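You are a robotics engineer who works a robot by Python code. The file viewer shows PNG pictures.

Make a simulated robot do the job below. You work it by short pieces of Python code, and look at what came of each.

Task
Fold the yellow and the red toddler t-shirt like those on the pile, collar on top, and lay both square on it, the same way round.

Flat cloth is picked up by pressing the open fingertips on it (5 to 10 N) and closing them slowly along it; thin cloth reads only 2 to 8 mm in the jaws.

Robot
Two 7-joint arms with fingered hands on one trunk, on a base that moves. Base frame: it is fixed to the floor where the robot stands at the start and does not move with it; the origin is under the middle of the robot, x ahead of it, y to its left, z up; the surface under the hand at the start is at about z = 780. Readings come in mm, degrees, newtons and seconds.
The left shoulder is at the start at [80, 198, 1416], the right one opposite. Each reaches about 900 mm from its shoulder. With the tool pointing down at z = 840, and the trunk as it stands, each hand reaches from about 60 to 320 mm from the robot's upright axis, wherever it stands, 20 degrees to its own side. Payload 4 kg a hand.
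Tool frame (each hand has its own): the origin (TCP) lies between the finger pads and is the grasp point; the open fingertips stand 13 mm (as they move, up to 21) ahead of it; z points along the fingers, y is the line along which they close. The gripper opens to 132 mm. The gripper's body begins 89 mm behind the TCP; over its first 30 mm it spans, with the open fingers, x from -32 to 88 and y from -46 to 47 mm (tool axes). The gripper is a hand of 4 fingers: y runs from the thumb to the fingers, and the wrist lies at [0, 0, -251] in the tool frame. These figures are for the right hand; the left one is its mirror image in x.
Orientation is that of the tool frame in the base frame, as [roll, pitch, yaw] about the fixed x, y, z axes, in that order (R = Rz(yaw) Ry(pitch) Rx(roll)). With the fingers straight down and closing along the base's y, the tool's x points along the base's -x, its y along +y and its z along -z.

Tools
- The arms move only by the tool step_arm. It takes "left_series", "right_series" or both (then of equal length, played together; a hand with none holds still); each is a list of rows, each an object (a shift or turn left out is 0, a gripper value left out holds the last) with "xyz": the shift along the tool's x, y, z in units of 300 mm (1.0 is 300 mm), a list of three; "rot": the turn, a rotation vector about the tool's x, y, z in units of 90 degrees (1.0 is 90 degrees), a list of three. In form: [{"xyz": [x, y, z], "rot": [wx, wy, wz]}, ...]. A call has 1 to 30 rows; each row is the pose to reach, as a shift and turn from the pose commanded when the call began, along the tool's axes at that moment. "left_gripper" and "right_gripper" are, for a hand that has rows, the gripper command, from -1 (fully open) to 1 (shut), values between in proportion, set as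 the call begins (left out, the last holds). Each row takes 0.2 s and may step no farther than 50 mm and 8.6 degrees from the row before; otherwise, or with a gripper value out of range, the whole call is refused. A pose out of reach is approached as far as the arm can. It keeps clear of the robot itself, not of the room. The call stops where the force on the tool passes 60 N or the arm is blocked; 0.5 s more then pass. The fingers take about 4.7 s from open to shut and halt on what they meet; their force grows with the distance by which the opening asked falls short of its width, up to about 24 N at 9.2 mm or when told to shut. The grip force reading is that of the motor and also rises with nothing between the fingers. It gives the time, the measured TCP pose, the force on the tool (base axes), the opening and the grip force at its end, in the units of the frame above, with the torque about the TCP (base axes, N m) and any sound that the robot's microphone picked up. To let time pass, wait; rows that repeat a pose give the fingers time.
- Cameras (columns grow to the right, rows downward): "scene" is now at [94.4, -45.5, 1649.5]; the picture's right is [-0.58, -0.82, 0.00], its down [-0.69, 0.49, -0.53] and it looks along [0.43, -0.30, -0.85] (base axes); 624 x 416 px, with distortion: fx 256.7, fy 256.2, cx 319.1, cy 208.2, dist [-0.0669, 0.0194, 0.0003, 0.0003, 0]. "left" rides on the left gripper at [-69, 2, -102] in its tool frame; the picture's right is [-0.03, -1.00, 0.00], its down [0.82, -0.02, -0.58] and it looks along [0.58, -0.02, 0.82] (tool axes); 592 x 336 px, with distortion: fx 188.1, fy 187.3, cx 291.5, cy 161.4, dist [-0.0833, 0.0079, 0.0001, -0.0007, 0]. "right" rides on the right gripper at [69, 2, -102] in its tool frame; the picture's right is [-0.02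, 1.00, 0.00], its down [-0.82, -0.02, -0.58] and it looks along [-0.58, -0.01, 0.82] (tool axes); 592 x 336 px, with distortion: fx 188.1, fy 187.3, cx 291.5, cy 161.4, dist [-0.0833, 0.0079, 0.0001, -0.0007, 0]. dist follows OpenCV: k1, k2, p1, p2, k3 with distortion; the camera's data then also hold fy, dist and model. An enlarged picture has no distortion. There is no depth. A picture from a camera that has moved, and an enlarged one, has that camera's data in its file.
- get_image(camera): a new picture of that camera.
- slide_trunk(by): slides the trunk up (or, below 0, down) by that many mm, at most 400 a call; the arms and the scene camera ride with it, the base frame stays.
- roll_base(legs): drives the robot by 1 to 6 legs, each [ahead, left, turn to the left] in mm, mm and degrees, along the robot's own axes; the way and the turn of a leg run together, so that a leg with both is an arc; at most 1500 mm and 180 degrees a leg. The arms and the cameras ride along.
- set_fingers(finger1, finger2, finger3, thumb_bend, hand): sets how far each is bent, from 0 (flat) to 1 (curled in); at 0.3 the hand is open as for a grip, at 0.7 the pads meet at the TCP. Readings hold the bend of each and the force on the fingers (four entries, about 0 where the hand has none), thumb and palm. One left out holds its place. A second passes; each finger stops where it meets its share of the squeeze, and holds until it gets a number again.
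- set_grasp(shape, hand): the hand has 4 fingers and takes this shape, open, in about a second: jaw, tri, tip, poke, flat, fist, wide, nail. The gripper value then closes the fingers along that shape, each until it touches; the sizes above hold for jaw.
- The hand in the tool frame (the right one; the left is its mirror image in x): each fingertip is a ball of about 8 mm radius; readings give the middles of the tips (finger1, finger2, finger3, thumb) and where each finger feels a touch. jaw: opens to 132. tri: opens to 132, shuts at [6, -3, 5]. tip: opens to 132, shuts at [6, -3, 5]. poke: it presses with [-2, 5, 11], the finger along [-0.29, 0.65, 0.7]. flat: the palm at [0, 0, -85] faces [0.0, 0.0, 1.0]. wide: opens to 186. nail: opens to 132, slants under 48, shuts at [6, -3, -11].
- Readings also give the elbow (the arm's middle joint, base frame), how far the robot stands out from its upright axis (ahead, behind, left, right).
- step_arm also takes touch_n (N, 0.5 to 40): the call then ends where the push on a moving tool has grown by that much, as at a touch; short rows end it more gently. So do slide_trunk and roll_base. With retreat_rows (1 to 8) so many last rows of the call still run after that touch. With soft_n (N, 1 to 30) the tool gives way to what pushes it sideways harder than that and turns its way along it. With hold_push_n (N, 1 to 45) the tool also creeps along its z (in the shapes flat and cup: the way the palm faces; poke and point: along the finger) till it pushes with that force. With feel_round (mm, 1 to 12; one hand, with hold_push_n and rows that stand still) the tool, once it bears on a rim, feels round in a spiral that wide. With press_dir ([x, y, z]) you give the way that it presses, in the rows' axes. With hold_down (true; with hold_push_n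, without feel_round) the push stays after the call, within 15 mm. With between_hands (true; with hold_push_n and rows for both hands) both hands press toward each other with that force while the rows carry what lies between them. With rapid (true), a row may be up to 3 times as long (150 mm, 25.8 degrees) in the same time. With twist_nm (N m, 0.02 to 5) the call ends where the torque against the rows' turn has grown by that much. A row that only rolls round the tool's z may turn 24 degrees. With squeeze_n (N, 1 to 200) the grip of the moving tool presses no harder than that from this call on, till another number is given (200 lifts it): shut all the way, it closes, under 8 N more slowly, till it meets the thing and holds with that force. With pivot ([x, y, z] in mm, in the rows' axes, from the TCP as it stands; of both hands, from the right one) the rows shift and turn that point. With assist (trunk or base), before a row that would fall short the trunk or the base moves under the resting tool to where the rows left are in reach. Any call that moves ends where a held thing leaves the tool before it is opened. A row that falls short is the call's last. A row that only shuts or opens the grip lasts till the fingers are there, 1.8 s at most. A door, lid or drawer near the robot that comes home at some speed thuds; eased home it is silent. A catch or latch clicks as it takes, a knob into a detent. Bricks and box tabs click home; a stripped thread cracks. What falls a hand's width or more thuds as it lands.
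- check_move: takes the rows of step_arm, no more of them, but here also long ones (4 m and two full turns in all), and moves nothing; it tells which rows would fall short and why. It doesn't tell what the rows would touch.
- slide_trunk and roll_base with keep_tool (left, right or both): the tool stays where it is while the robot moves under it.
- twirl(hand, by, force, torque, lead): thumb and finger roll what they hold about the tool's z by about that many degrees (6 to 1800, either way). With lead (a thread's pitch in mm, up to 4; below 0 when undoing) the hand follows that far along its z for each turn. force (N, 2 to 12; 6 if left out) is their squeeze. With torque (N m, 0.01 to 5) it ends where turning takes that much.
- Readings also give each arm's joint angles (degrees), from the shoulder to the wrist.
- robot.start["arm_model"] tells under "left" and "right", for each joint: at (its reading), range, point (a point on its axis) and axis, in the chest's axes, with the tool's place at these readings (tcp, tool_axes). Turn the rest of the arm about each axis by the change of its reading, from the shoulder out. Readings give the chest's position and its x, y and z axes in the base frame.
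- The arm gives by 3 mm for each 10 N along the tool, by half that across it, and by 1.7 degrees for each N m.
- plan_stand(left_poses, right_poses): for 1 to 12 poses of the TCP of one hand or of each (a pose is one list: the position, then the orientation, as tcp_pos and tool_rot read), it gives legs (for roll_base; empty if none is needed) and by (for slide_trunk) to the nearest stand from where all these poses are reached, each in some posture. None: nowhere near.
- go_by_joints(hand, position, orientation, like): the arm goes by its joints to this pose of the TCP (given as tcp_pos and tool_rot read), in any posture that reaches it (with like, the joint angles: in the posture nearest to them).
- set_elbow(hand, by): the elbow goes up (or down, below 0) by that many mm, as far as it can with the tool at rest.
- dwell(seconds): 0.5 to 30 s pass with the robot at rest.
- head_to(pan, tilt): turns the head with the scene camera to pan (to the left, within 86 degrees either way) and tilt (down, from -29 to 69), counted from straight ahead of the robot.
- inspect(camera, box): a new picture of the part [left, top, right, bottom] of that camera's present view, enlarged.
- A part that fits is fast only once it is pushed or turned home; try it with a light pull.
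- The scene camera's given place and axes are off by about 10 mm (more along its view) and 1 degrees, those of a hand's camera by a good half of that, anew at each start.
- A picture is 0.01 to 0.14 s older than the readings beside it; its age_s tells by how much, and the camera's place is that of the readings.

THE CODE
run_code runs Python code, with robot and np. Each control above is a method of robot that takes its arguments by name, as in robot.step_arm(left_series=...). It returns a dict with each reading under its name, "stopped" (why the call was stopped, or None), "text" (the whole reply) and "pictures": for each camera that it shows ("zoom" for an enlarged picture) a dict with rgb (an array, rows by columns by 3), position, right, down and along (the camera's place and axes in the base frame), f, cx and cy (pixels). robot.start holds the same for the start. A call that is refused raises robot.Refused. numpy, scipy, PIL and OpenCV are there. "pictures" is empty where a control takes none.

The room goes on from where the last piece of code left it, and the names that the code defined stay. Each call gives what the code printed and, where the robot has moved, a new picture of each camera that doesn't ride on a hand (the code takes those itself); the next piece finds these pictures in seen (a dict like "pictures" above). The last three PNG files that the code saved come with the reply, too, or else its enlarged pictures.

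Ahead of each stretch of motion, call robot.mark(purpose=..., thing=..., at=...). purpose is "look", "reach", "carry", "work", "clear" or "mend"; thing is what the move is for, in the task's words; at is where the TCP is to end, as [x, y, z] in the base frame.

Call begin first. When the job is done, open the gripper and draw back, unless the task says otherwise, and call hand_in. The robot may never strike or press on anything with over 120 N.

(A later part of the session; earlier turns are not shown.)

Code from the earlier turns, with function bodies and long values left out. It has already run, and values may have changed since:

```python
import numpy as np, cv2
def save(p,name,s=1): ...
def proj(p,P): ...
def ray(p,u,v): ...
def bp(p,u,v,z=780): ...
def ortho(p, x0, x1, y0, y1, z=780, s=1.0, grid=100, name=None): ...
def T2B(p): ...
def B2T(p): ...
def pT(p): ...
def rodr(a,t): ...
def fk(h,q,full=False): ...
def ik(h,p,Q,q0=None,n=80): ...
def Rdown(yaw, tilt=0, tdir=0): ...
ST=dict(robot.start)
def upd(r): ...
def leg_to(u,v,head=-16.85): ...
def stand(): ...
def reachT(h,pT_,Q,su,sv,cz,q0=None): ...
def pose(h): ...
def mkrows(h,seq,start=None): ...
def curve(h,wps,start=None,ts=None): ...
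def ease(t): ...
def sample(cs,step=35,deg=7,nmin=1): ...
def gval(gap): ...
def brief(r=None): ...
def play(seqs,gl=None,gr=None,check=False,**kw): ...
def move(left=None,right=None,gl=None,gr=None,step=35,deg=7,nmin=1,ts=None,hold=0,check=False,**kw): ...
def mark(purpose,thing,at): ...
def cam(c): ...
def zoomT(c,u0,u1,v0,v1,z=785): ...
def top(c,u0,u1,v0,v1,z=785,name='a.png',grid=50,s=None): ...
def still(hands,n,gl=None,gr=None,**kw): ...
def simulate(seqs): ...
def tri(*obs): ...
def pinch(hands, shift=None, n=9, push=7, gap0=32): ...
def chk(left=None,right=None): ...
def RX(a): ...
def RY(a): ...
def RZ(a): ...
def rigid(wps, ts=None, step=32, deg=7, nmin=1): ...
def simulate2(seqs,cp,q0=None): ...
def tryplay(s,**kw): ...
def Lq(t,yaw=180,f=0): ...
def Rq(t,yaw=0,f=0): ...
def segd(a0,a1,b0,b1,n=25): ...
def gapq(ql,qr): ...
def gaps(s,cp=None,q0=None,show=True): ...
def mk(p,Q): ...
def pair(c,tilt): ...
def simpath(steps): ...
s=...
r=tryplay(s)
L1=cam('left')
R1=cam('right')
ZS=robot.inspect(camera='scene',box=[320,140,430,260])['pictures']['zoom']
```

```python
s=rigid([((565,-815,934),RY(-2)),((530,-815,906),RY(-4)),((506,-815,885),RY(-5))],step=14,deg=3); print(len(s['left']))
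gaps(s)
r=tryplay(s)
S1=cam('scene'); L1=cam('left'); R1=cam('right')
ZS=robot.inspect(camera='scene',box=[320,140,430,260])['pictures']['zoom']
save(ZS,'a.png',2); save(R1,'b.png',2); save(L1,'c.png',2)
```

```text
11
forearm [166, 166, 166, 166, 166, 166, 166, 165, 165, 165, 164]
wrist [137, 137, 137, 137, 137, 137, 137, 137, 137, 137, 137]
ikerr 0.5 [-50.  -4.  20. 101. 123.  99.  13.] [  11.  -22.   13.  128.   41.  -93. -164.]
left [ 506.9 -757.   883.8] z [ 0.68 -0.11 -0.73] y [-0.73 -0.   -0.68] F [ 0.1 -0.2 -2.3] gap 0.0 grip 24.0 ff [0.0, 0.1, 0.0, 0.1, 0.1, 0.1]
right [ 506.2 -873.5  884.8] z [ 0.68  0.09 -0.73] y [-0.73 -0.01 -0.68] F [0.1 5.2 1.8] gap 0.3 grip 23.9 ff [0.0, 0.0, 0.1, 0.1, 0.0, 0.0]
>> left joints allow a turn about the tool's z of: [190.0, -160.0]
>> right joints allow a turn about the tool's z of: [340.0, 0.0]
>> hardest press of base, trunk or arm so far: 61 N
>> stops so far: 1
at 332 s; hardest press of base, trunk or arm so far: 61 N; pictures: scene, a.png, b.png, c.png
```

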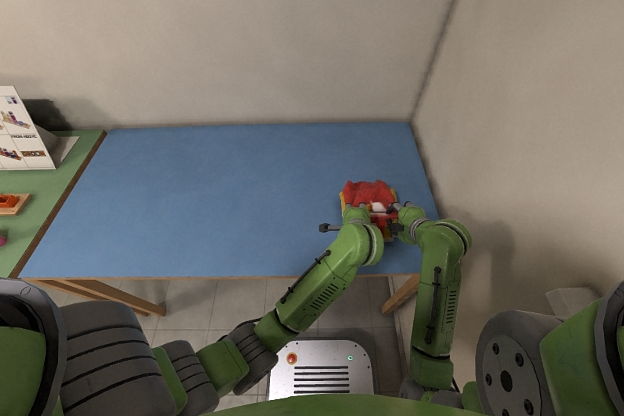

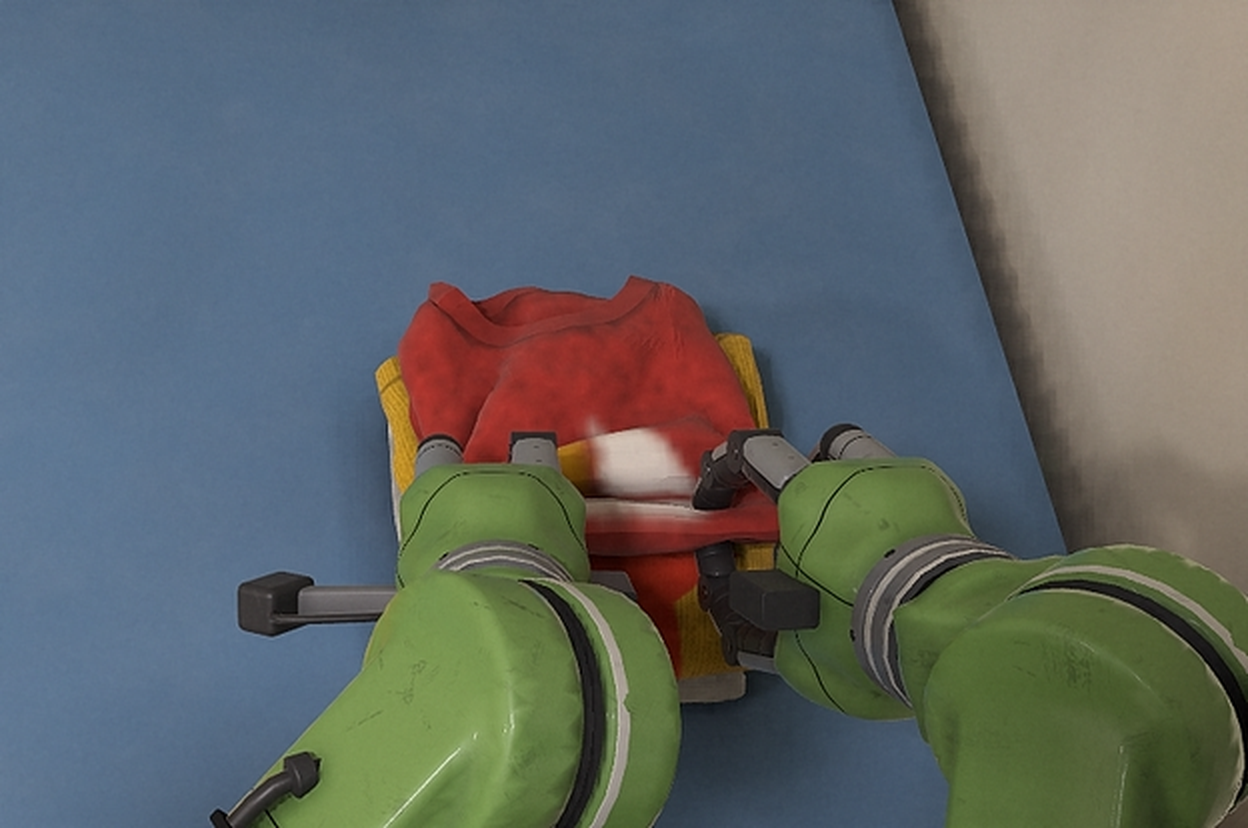

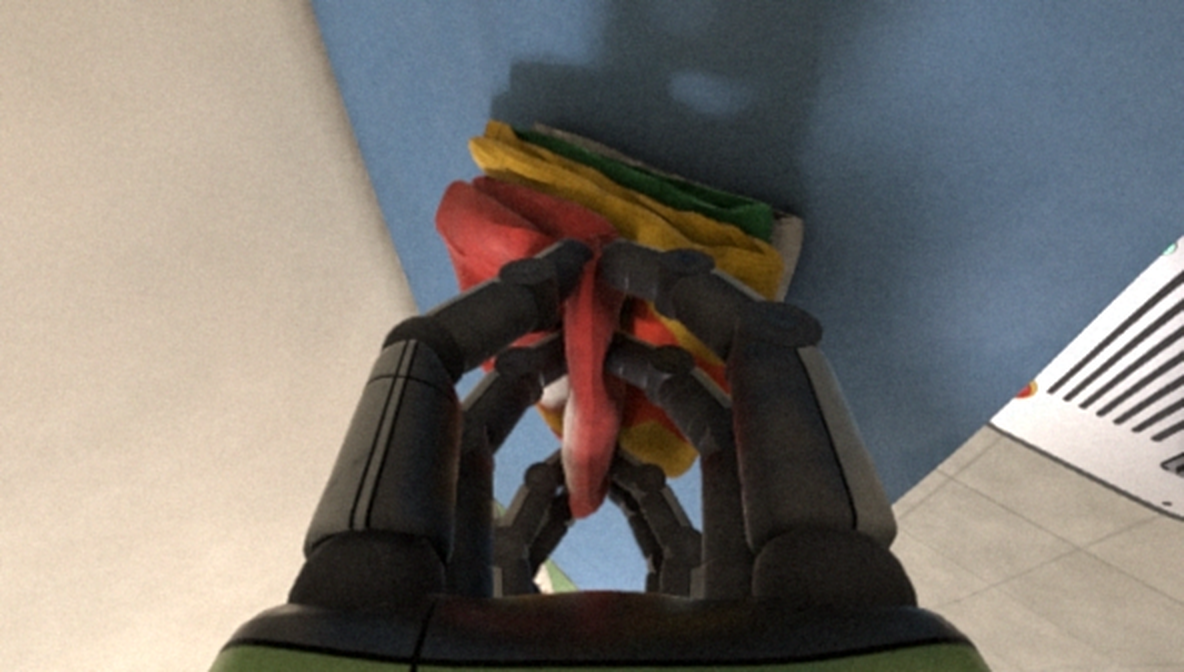

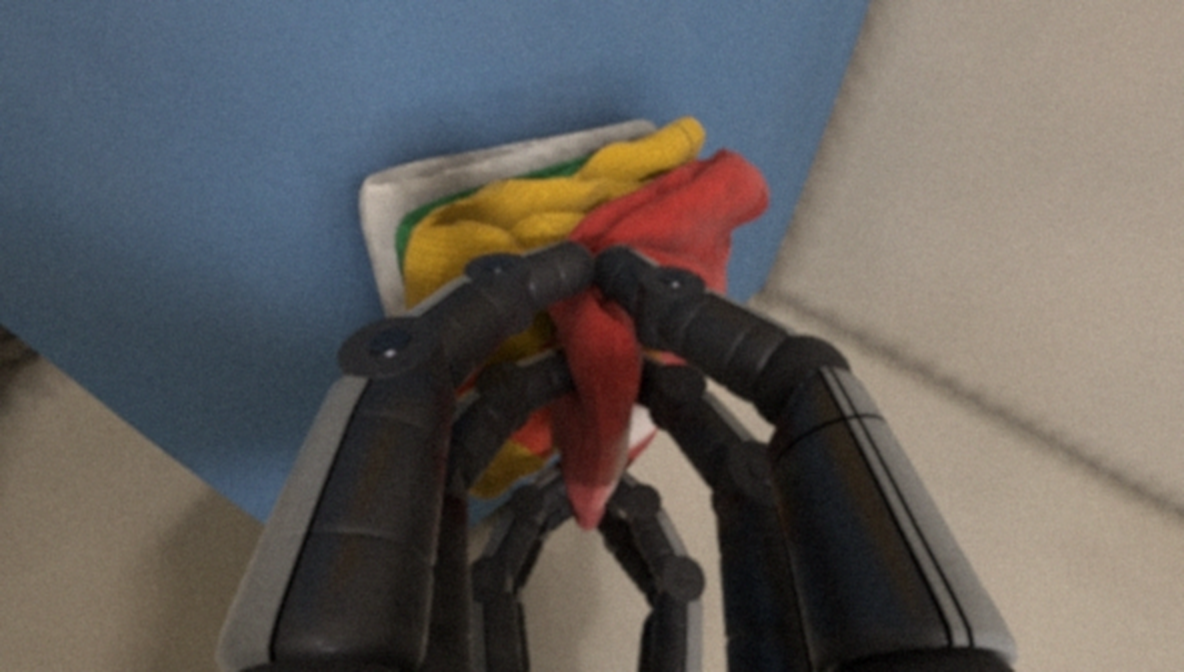

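```python
P=pT(ZS)
for n,(x,y) in dict(tipL=(437,283),tipR=(635,277),shL=(400,350),shR=(690,298)).items():
    print(n,[bp(P,x/2,y/2,z).round().tolist() for z in (840,855,870)])
print('shoulder L',tri((L1,765/2,185/2),(ZS,402/2,335/2)))
print('shoulder R',tri((R1,440/2,205/2),(ZS,685/2,293/2)))
ZL=robot.inspect(camera='left',box=[240,40,420,170])['pictures']['zoom']; save(ZL,'b.png',2)
ZR=robot.inspect(camera='right',box=[190,40,370,170])['pictures']['zoom']; save(ZR,'c.png',2)
top('scene',430,720,-950,-680,z=855,name='a.png',grid=20);
```

```text
tipL [[665.0, -755.0, 840.0], [653.0, -753.0, 855.0], [641.0, -750.0, 870.0]]
tipR [[668.0, -852.0, 840.0], [656.0, -848.0, 855.0], [644.0, -844.0, 870.0]]
shL [[624.0, -735.0, 840.0], [613.0, -733.0, 855.0], [602.0, -731.0, 870.0]]
shR [[655.0, -878.0, 840.0], [643.0, -873.0, 855.0], [632.0, -868.0, 870.0]]
shoulder L (array([ 592.1, -729.2,  895.6]), [0.2, 0.2])
shoulder R (array([ 640.6, -867.9,  861.2]), [0.9, 0.9])
at 332 s; hardest press of base, trunk or arm so far: 61 N; pictures: b.png, c.png, a.png
```

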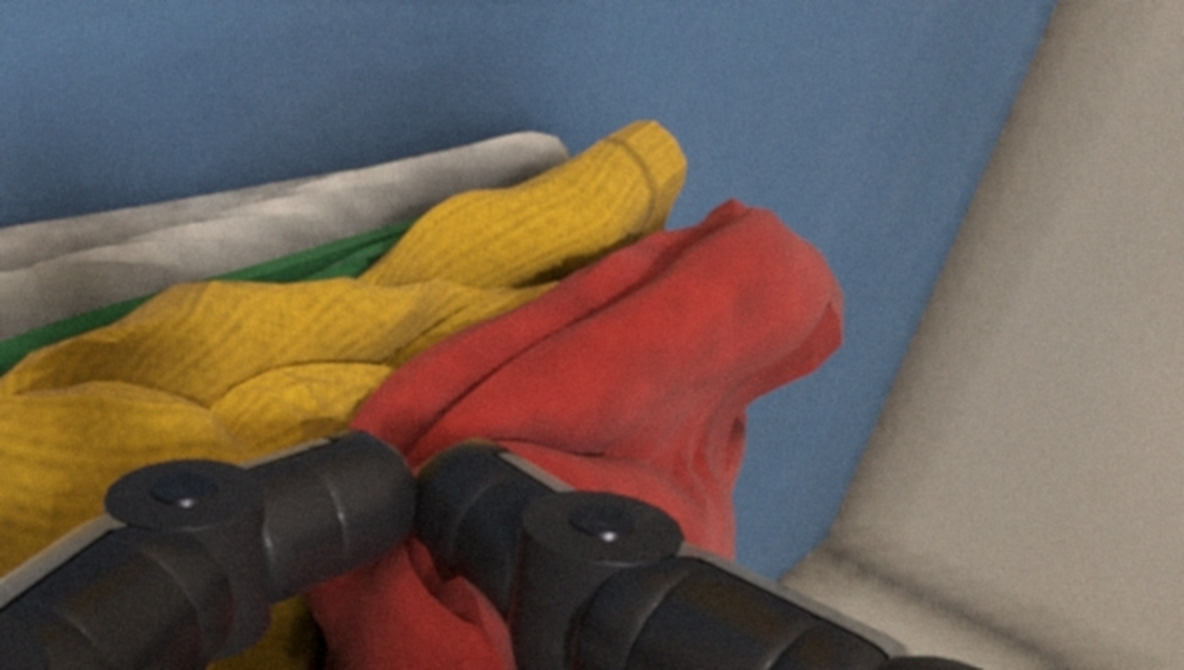

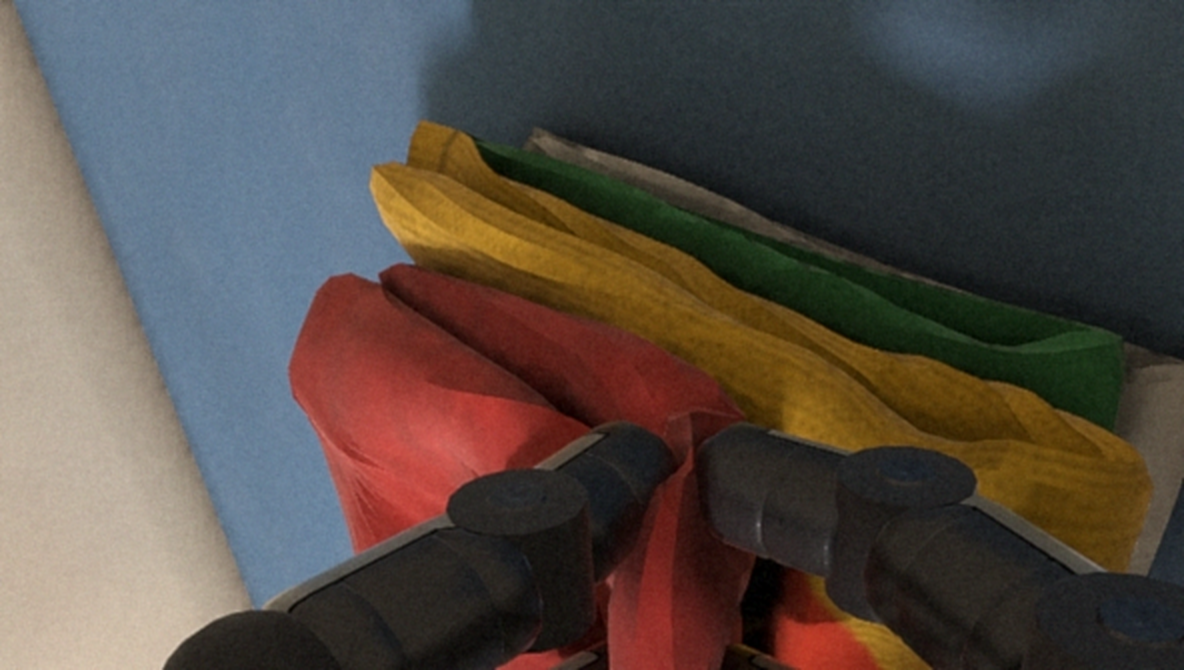

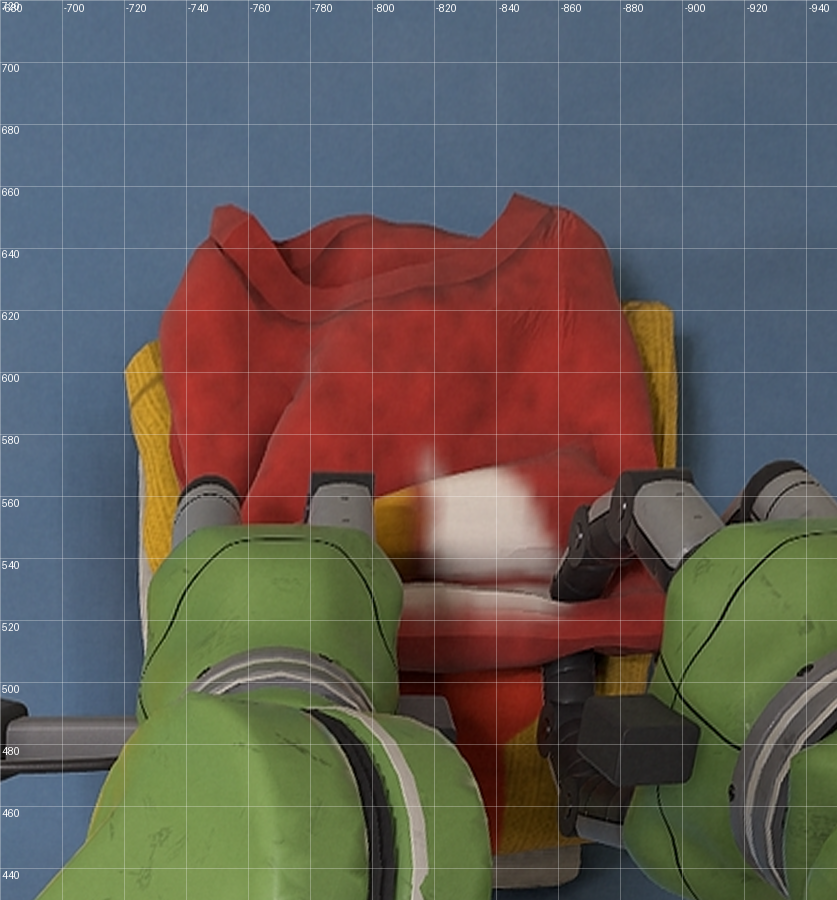

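```python
s=rigid([((499,-814,882),np.eye(3))],step=4); 
r=tryplay(s)
mark('clear','folded red t-shirt',[455,-814,970])
s=rigid([((497,-814,889),np.eye(3))],nmin=9)
r=tryplay(s,gl=42,gr=42)
S1=cam('scene'); L1=cam('left'); R1=cam('right')
ZS=robot.inspect(camera='scene',box=[320,140,430,260])['pictures']['zoom']
save(ZS,'a.png',2); save(R1,'b.png',2); save(L1,'c.png',2)
```

```text
left [ 498.9 -755.7  881.7] z [ 0.68 -0.11 -0.73] y [-0.73 -0.   -0.68] F [ 1.  -2.7 -2.1] gap 0.0 grip 24.1 ff [0.1, 0.0, 0.0, 0.1, 0.1, 0.1]
right [ 499.4 -872.6  882.8] z [ 0.68  0.09 -0.73] y [-0.73 -0.01 -0.68] F [1.  3.5 0.1] gap 0.3 grip 23.5 ff [0.0, 0.0, 0.1, 0.0, 0.1, 0.1]
>> left joints allow a turn about the tool's z of: [190.0, -160.0]
>> right joints allow a turn about the tool's z of: [340.0, 0.0]
>> hardest press of base, trunk or arm so far: 61 N
>> stops so far: 1
left [ 497.5 -755.3  888.6] z [ 0.68 -0.11 -0.72] y [-0.73 -0.   -0.69] F [-0.3 -2.3 -3.8] gap 42.6 grip 0.1 ff [0.0, 0.0, 0.0, 0.1, 0.0, 0.1]
right [ 497.6 -872.4  889.1] z [ 0.68  0.09 -0.73] y [-0.73 -0.01 -0.68] F [ 0.   4.1 -0.8] gap 42.9 grip 0.1 ff [0.0, 0.1, 0.0, 0.0, 0.0, 0.1]
>> left joints allow a turn about the tool's z of: [190.0, -160.0]
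>> right joints allow a turn about the tool's z of: [340.0, 0.0]
>> hardest press of base, trunk or arm so far: 61 N
>> stops so far: 1
at 336 s; hardest press of base, trunk or arm so far: 61 N; pictures: scene, a.png, b.png, c.png
```

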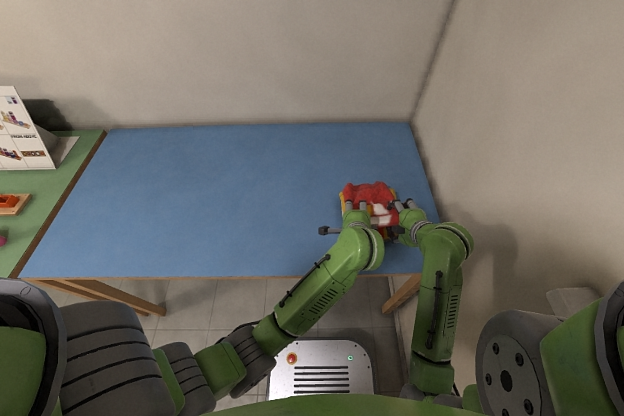

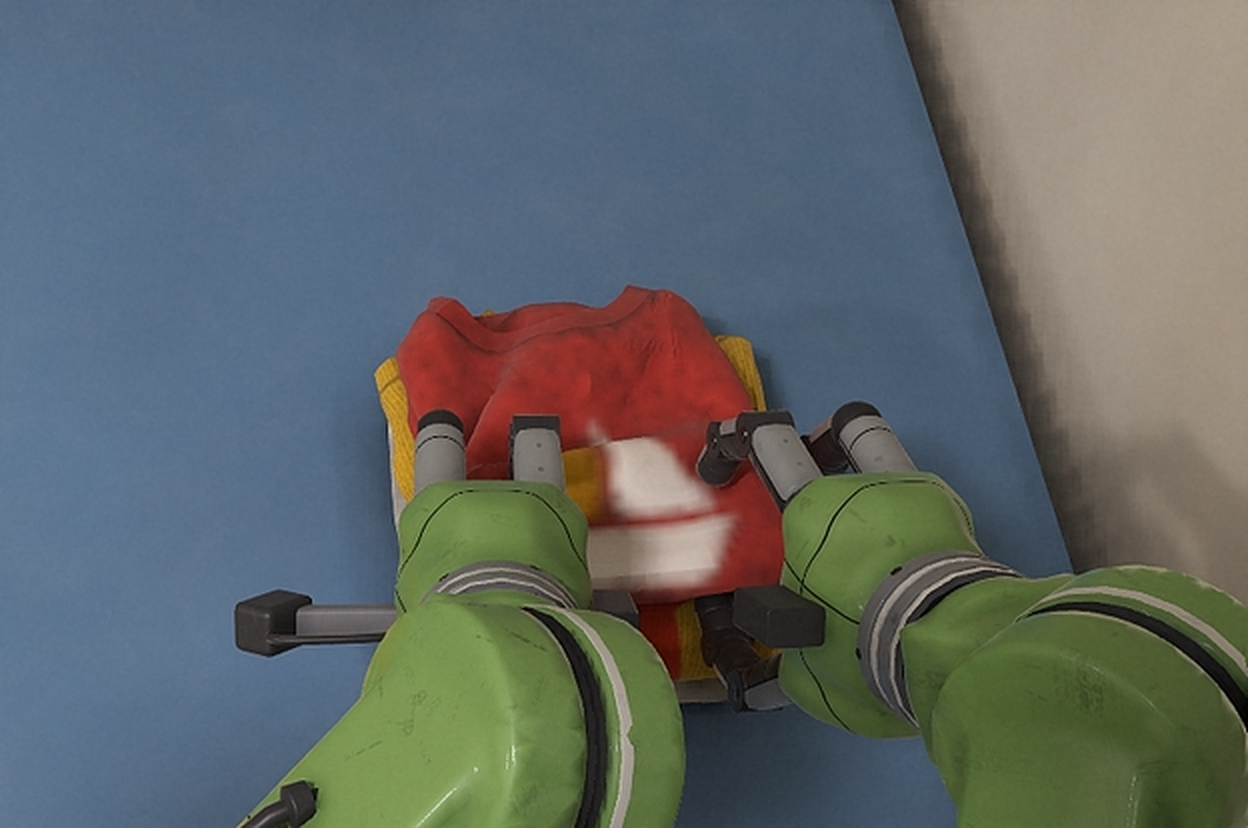

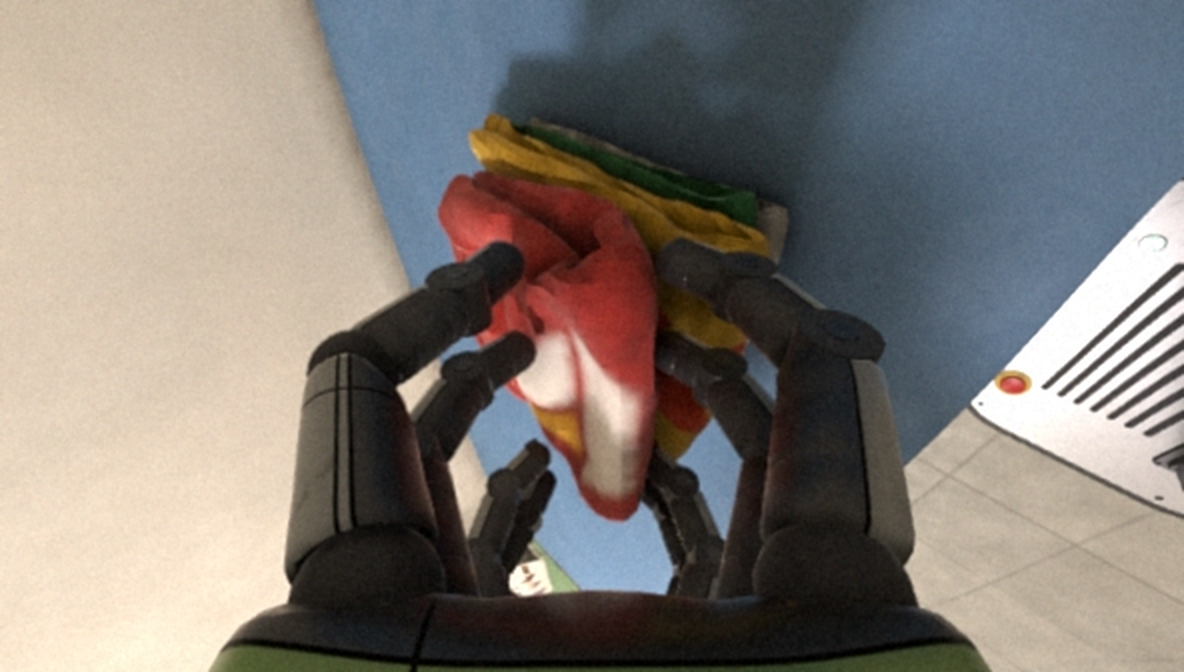

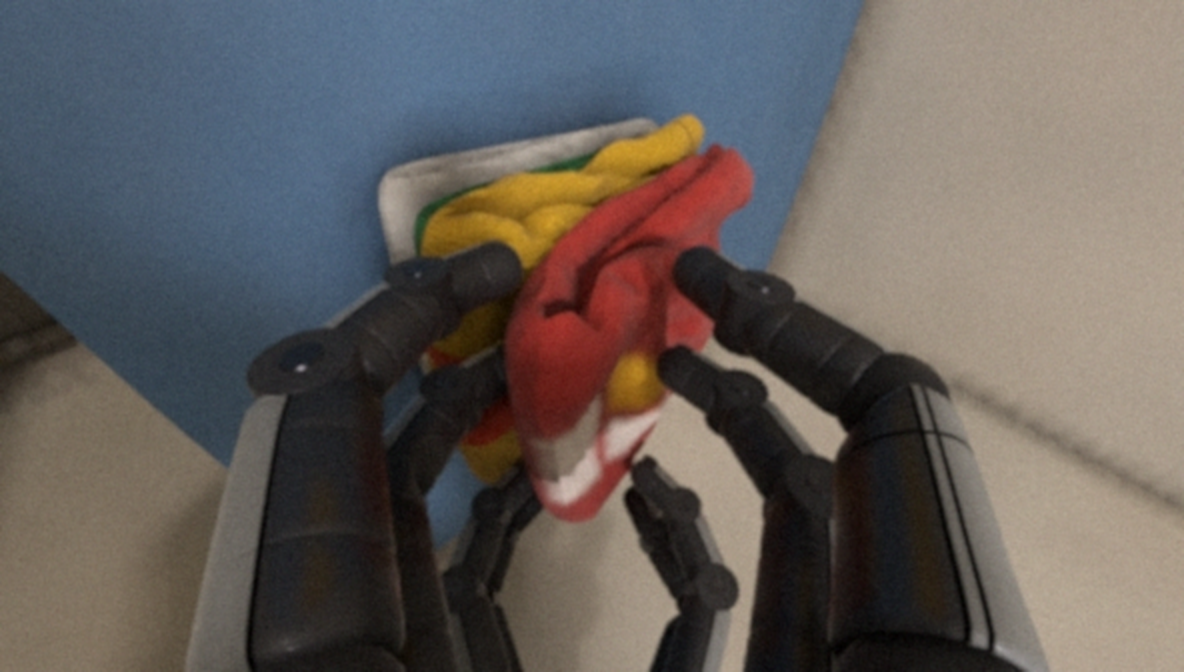

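```python
s=rigid([((474,-814,891),np.eye(3)),((456,-814,905),RY(2)),((455,-814,975),RY(8))],step=14,deg=3); print(len(s['left']))
q=gaps(s); cp=B2T(ST['chest position']); print((fk('right',q['right'],True)[2]+cp).round()[3], (fk('left',q['left'],True)[2]+cp).round()[3],cp.round())
r=tryplay(s)
S1=cam('scene'); L1=cam('left'); R1=cam('right')
ZS=robot.inspect(camera='scene',box=[320,140,430,260])['pictures']['zoom']
save(ZS,'a.png',2); save(R1,'b.png',2); save(L1,'c.png',2)
```

```text
11
forearm [165, 164, 164, 164, 164, 164, 165, 165, 165, 166, 166]
wrist [137, 137, 137, 137, 137, 137, 137, 137, 137, 137, 137]
ikerr 0.5 [-53.  -7.  38. 104. 107. 133. -11.] [  12.  -27.   36.  131.   62. -134. -138.]
[  90. -849.  971.] [ 164. -534.  988.] [  27. -656. 1281.]
left [ 454.3 -756.   975.1] z [ 0.58 -0.11 -0.81] y [-0.82 -0.   -0.58] F [-1.  -1.2 -2.6] gap 42.6 grip 0.0 ff [0.0, 0.0, 0.0, 0.0, 0.2, 0.1]
right [ 454.7 -873.5  975.4] z [ 0.58  0.1  -0.81] y [-0.81 -0.01 -0.58] F [-0.6  3.1 -1.3] gap 42.9 grip 0.0 ff [0.0, 0.1, 0.1, 0.1, 0.0, 0.0]
>> left joints allow a turn about the tool's z of: [180.0, -190.0]
>> right joints allow a turn about the tool's z of: [100.0, -40.0]
>> hardest press of base, trunk or arm so far: 61 N
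>> stops so far: 1
at 339 s; hardest press of base, trunk or arm so far: 61 N; pictures: scene, a.png, b.png, c.png
```

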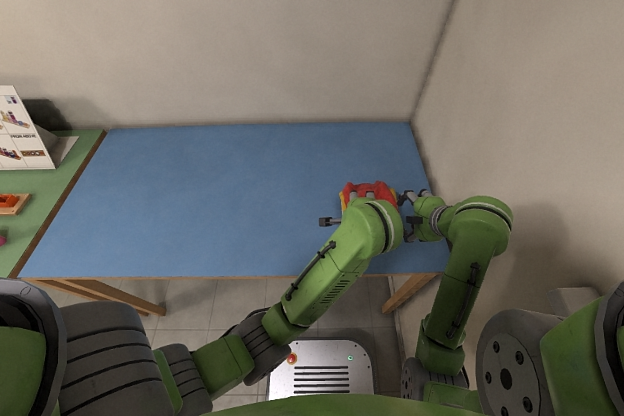

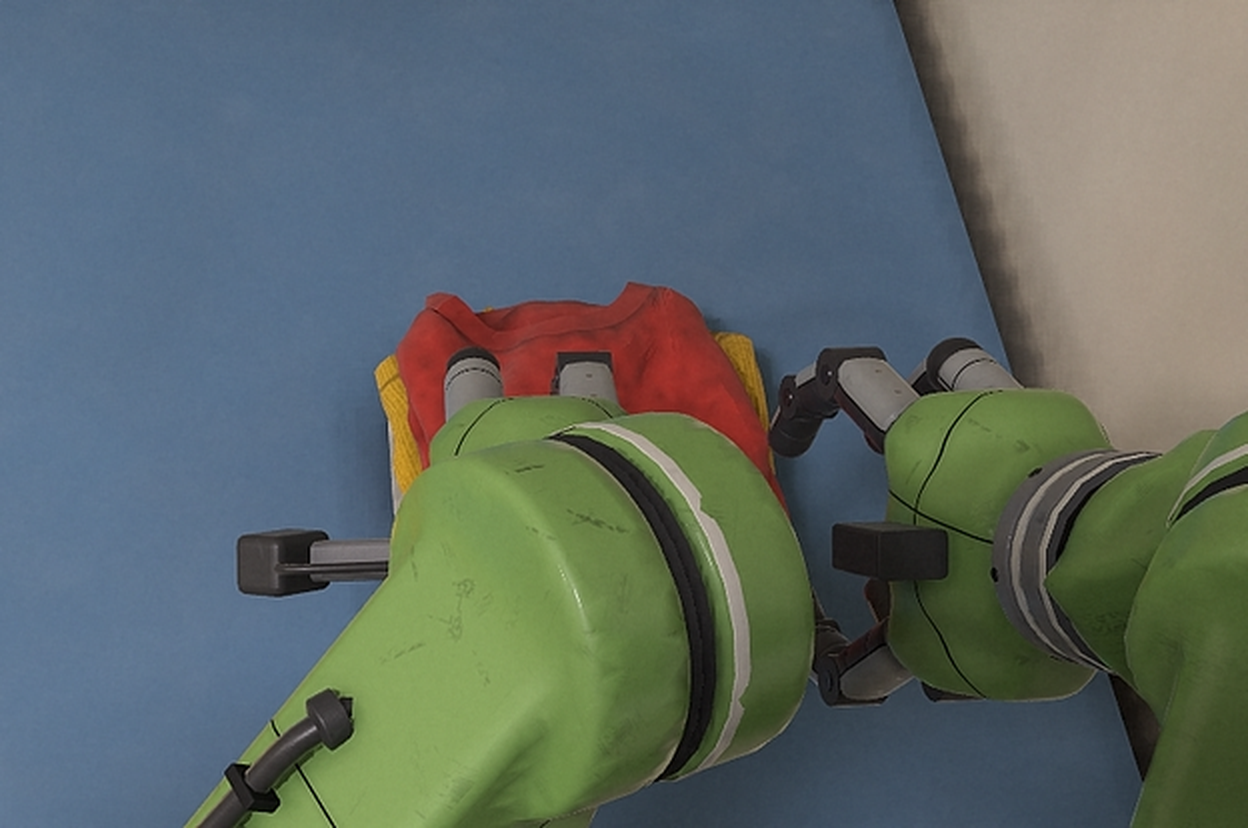

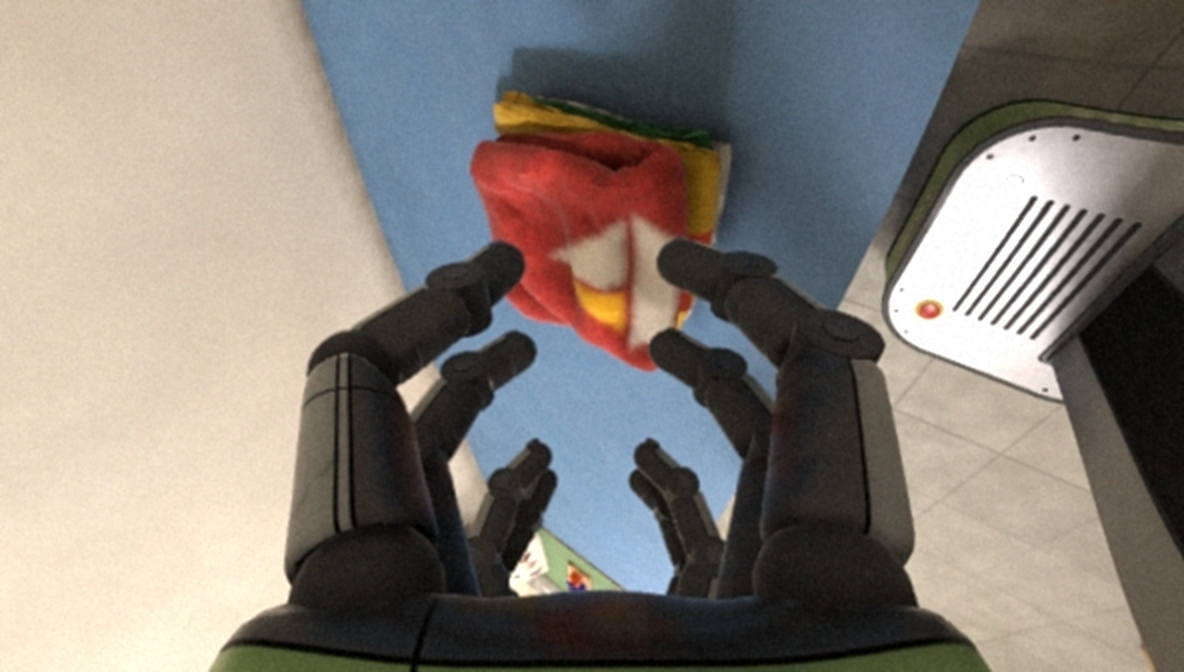

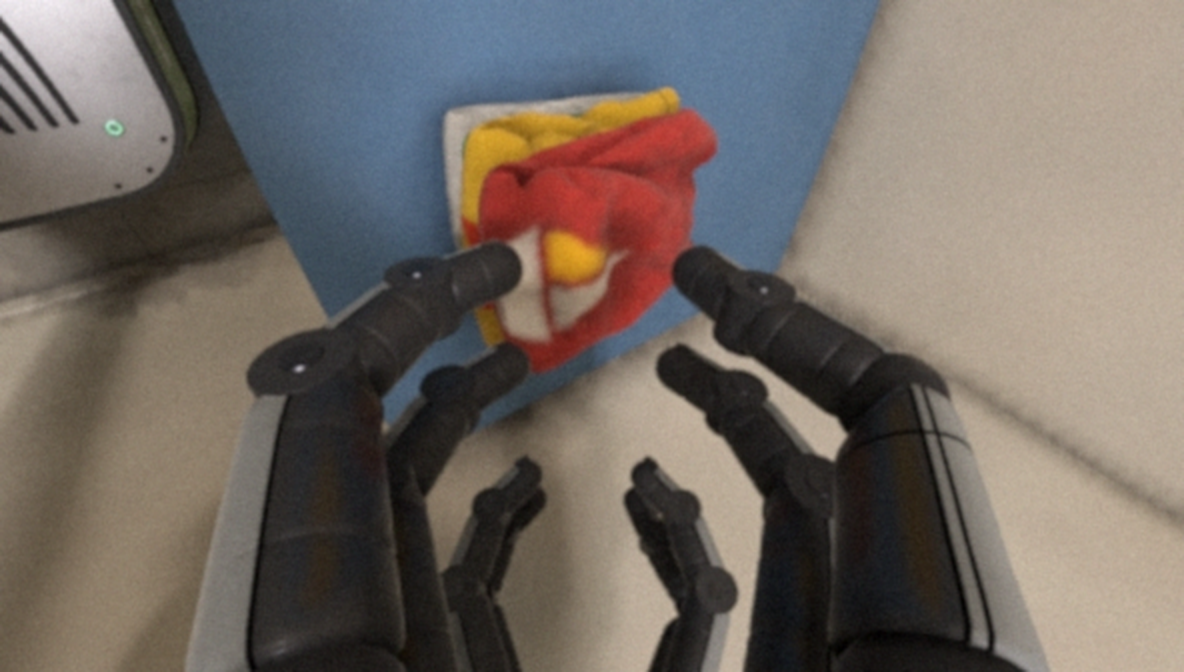

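```python
ZL=robot.inspect(camera='left',box=[180,30,420,200])['pictures']['zoom']; save(ZL,'b.png',2)
ZR=robot.inspect(camera='right',box=[180,30,420,200])['pictures']['zoom']; save(ZR,'c.png',2)
print('mast',tri((L1,626/2,252/2),(R1,552/2,256/2)))
print('hull L',tri((L1,538/2,225/2),(R1,631/2,350/2)))
print('hull R',tri((L1,551/2,341/2),(R1,632/2,214/2)))
print('sail R',tri((L1,558/2,330/2),(R1,626/2,221/2)))
print('sail L',tri((L1,547/2,232/2),(R1,624/2,331/2)))
```

```text
mast (array([ 557. , -813.8,  877.4]), [3.8, 3.8])
hull L (array([ 483.1, -769.3,  886.6]), [3.2, 3.2])
hull R (array([ 491.8, -864.3,  881.7]), [2.6, 2.6])
sail R (array([ 497.5, -857.9,  880. ]), [3.8, 3.8])
sail L (array([ 491.9, -778.3,  881.3]), [2.8, 2.8])
at 339 s; hardest press of base, trunk or arm so far: 61 N; pictures: b.png, c.png
```

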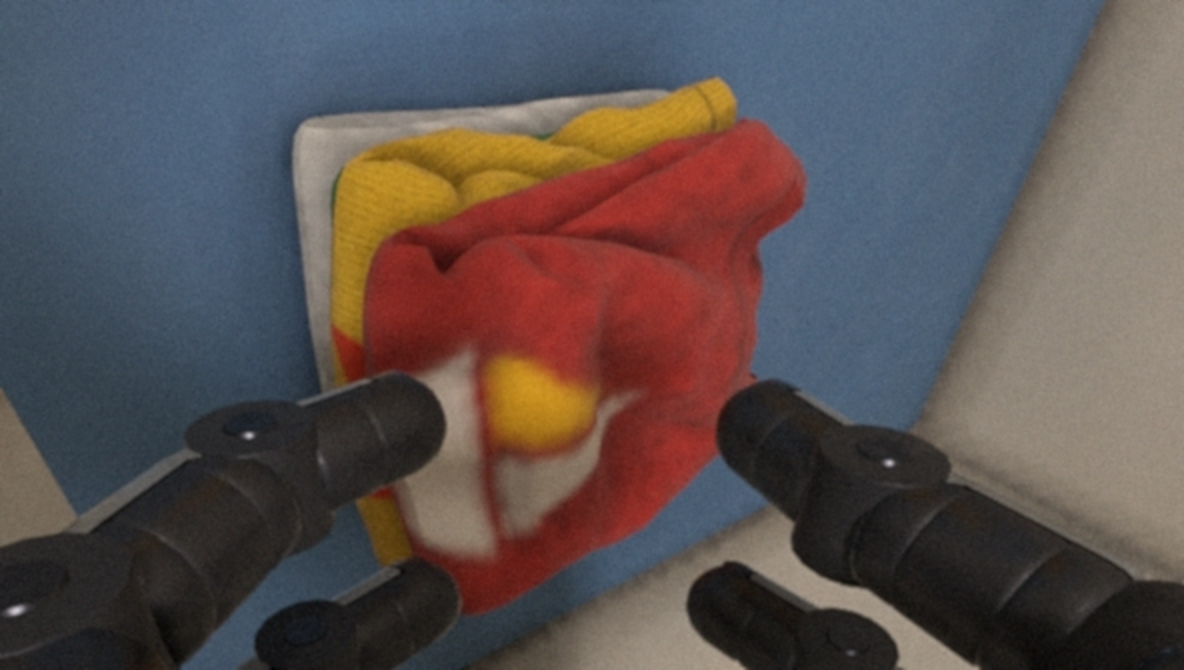

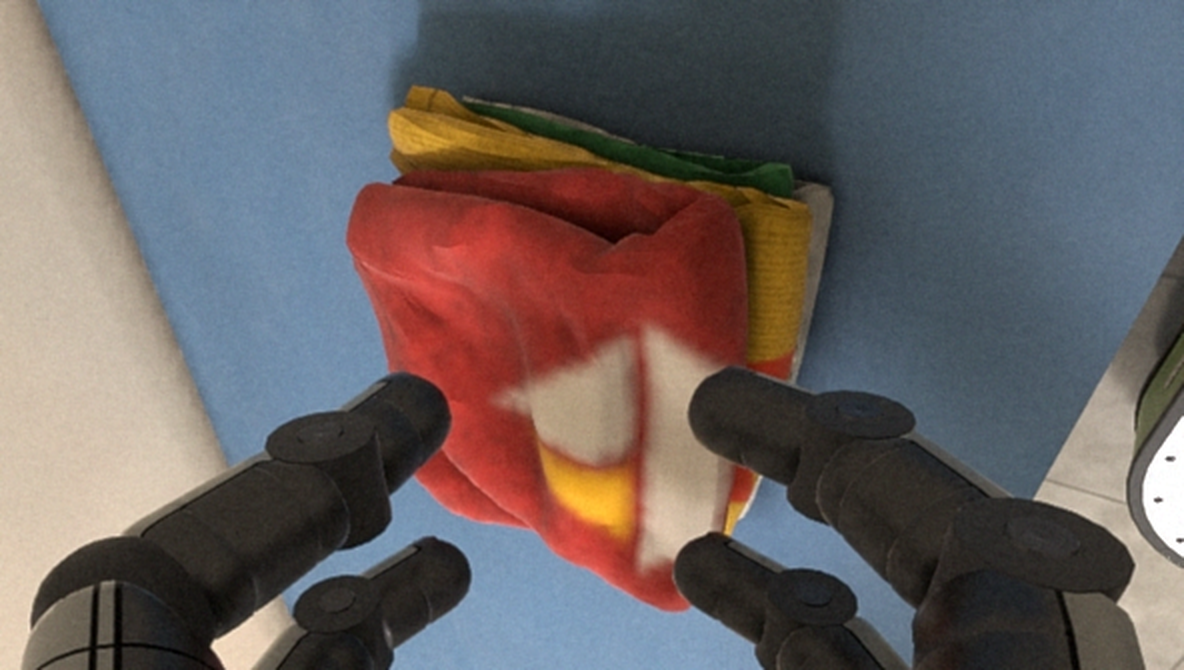

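```python
pl,Ql=pose('left'); pr,Qr=pose('right')
cs={'left':curve('left',[((450,-680,1000),Ql),((440,-520,1010),Rdown(75,30,0))]),'right':curve('right',[((448,-876,1005),Qr),((445,-878,1015),Qr)])}
s=sample(cs,30,5); print(len(s['left']))
q=gaps(s); cp=B2T(ST['chest position']); print((fk('right',q['right'],True)[2]+cp).round()[3], (fk('left',q['left'],True)[2]+cp).round()[3],cp.round())
chk(left=s['left'],right=s['right'])
```

```text
10
forearm [181, 202, 226, 252, 278, 303, 327, 348, 366, 380]
wrist [152, 172, 197, 224, 252, 280, 307, 331, 352, 367]
ikerr 0.3 [-17. -38.  64. 116. 111. 147. -63.] [  14.  -32.   49.  128.   73. -145. -129.]
[ 104. -852.  987.] [ 106. -457. 1011.] [  27. -656. 1279.]
every row is in reach
at 339 s; hardest press of base, trunk or arm so far: 61 N; pictures: scene
```

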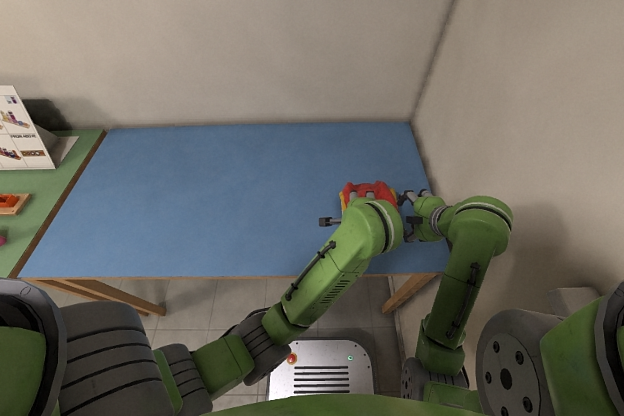

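```python
qq=np.array(ST['left_joint angles']); ds=[]
for p,Q in s['left']:
    qq,e=ik('left',p-cp,Q,qq); el=fk('left',qq,True)[2][3]; ds.append((round(el[0]),round(el[1]),round(np.hypot(el[0],el[1]))))
print(ds)
if min(d[2] for d in ds)>=180:
    mark('clear','folded red t-shirt',[440,-520,1010])
    r=tryplay(s,gl=132,gr=132)
    ZS=robot.inspect(camera='scene',box=[320,150,430,260])['pictures']['zoom']; save(ZS,'a.png',2)
    top('scene',420,720,-950,-680,z=865,name='b.png',grid=20)
    save(cam('right'),'c.png',2)
```

```text
[(135, 127, 185), (132, 136, 190), (126, 148, 195), (119, 161, 200), (112, 171, 205), (104, 181, 209), (96, 189, 212), (89, 194, 213), (83, 197, 214), (79, 198, 213)]
left [ 440.  -520.  1009.5] z [ 0.5  -0.   -0.87] y [-0.84  0.26 -0.48] F [-0.2 -0.7 -2.5] gap 131.9 grip 0.0 ff [0.0, 0.0, 0.0, 0.0, 0.0, 0.0]
right [ 444.5 -877.7 1015. ] z [ 0.58  0.1  -0.81] y [-0.81 -0.01 -0.58] F [-0.4  4.3 -0.1] gap 131.9 grip 0.0 ff [0.0, 0.0, 0.0, 0.0, 0.1, 0.0]
>> left joints allow a turn about the tool's z of: [130.0, -250.0]
>> right joints allow a turn about the tool's z of: [60.0, -60.0]
>> hardest press of base, trunk or arm so far: 61 N
>> stops so far: 1
at 342 s; hardest press of base, trunk or arm so far: 61 N; pictures: scene, a.png, b.png, c.png
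```

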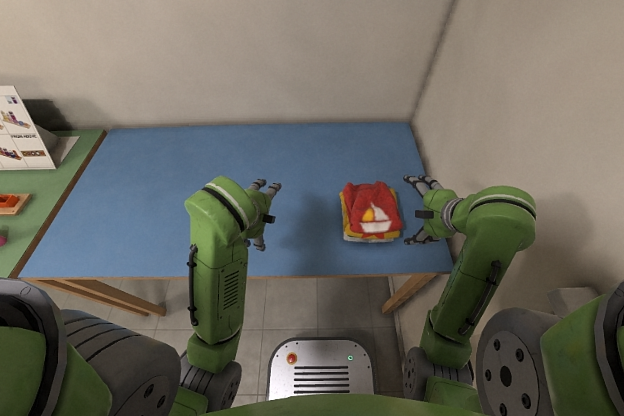

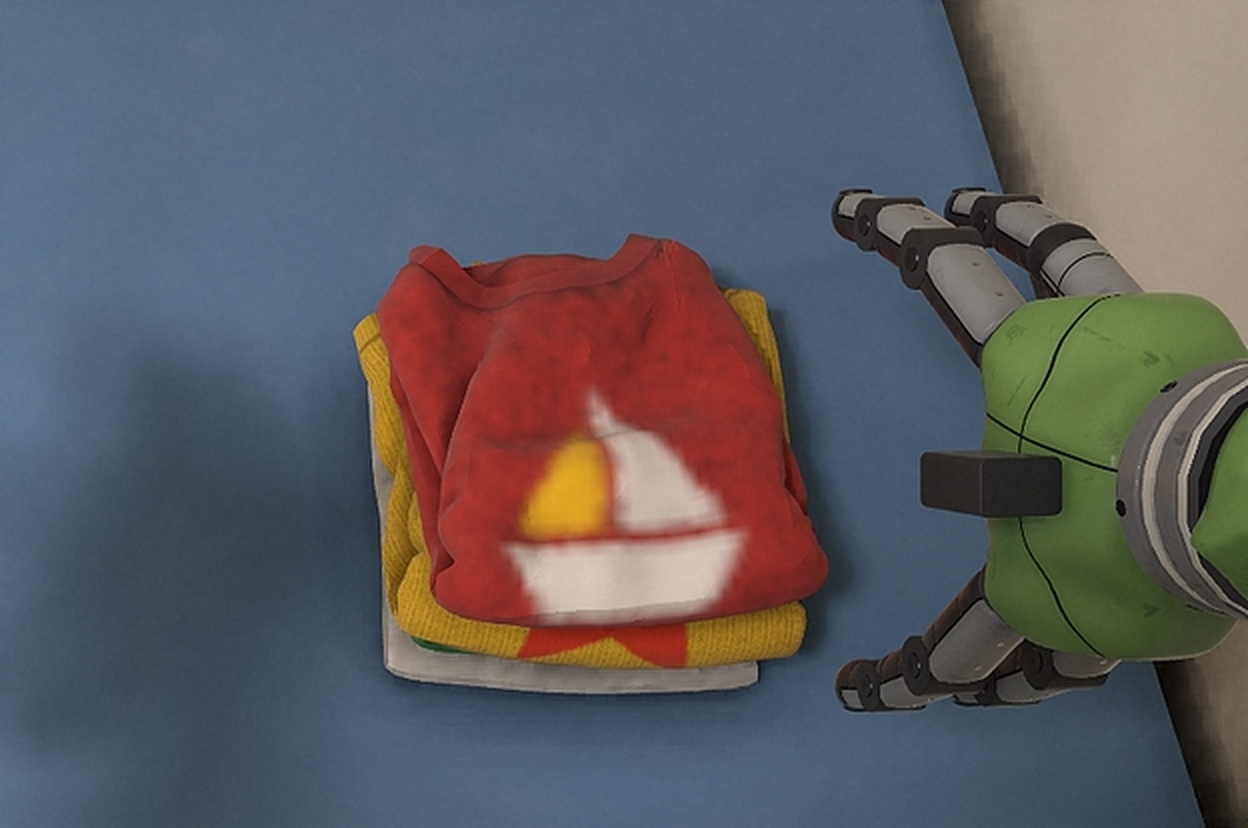

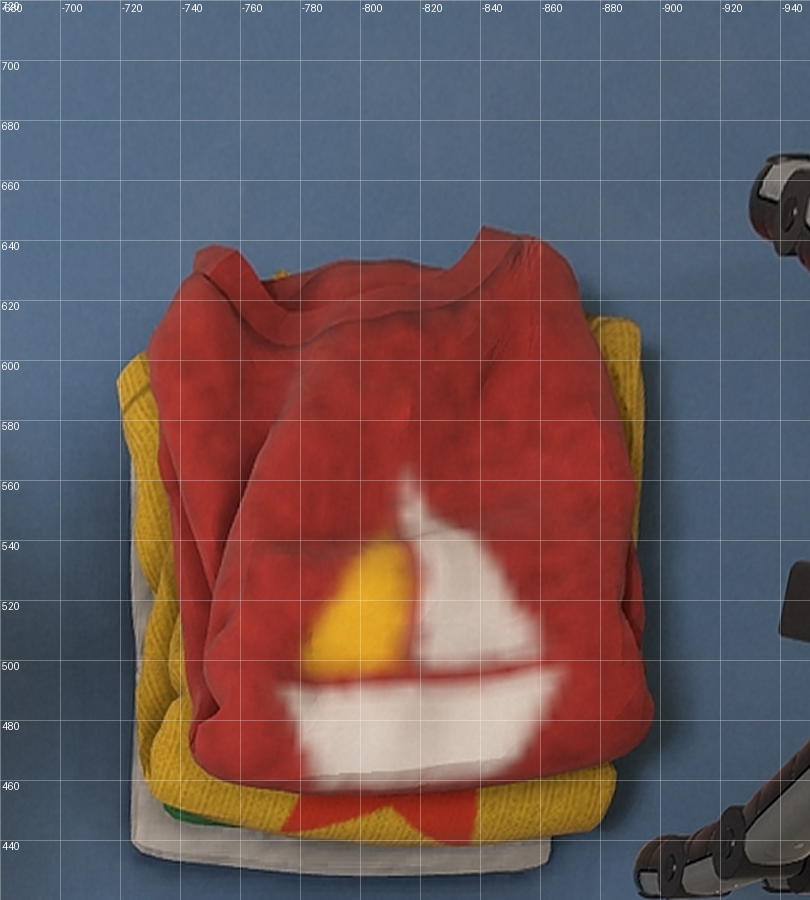

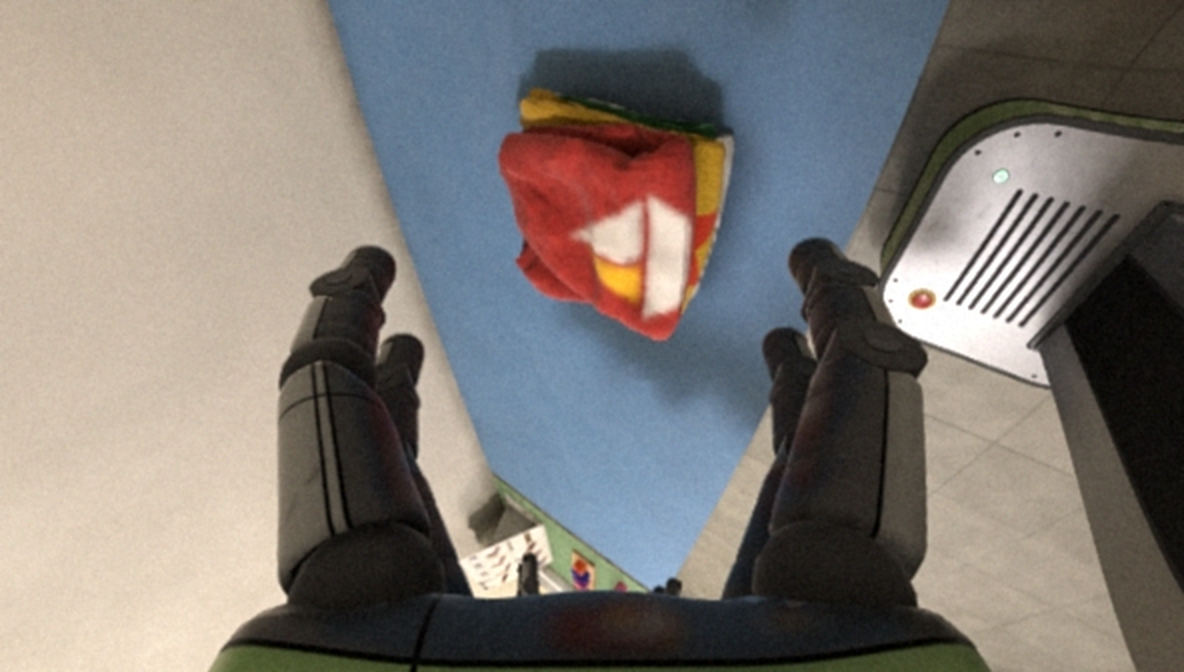

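```python
r=upd(robot.dwell(seconds=2))
Z2=robot.inspect(camera='scene',box=[320,150,430,260])['pictures']['zoom']; save(Z2,'a.png',2)
def redmask(p):
    a=p['rgb'].astype(int); return (a[...,0]>a[...,1]*1.9)&(a[...,0]>70)
print('changed px',(redmask(ZS)^redmask(Z2)).sum(),'of',redmask(ZS).sum())
P=pT(Z2)
for n,x,y,z in [('red tipL',420,247,855),('red tipR',632,236,855),('red nearL',436,600,868),('red nearR',828,585,868),('yel nearL',395,615,845),('yel nearR',803,650,845),('white nearL',386,668,790),('white nearR',758,682,790)]:
    print(n,bp(P,x/2,y/2,z).round())
save(cam('scene'),'b.png',2)
```

```text
changed px 128 of 26577
red tipL [ 645. -751.  855.]
red tipR [ 651. -845.  855.]
red nearL [ 465. -745.  868.]
red nearR [ 471. -895.  868.]
yel nearL [ 471. -731.  845.]
yel nearR [ 455. -889.  845.]
white nearL [ 474. -732.  790.]
white nearR [ 467. -887.  790.]
at 344 s; hardest press of base, trunk or arm so far: 61 N; pictures: scene, a.png, b.png
```

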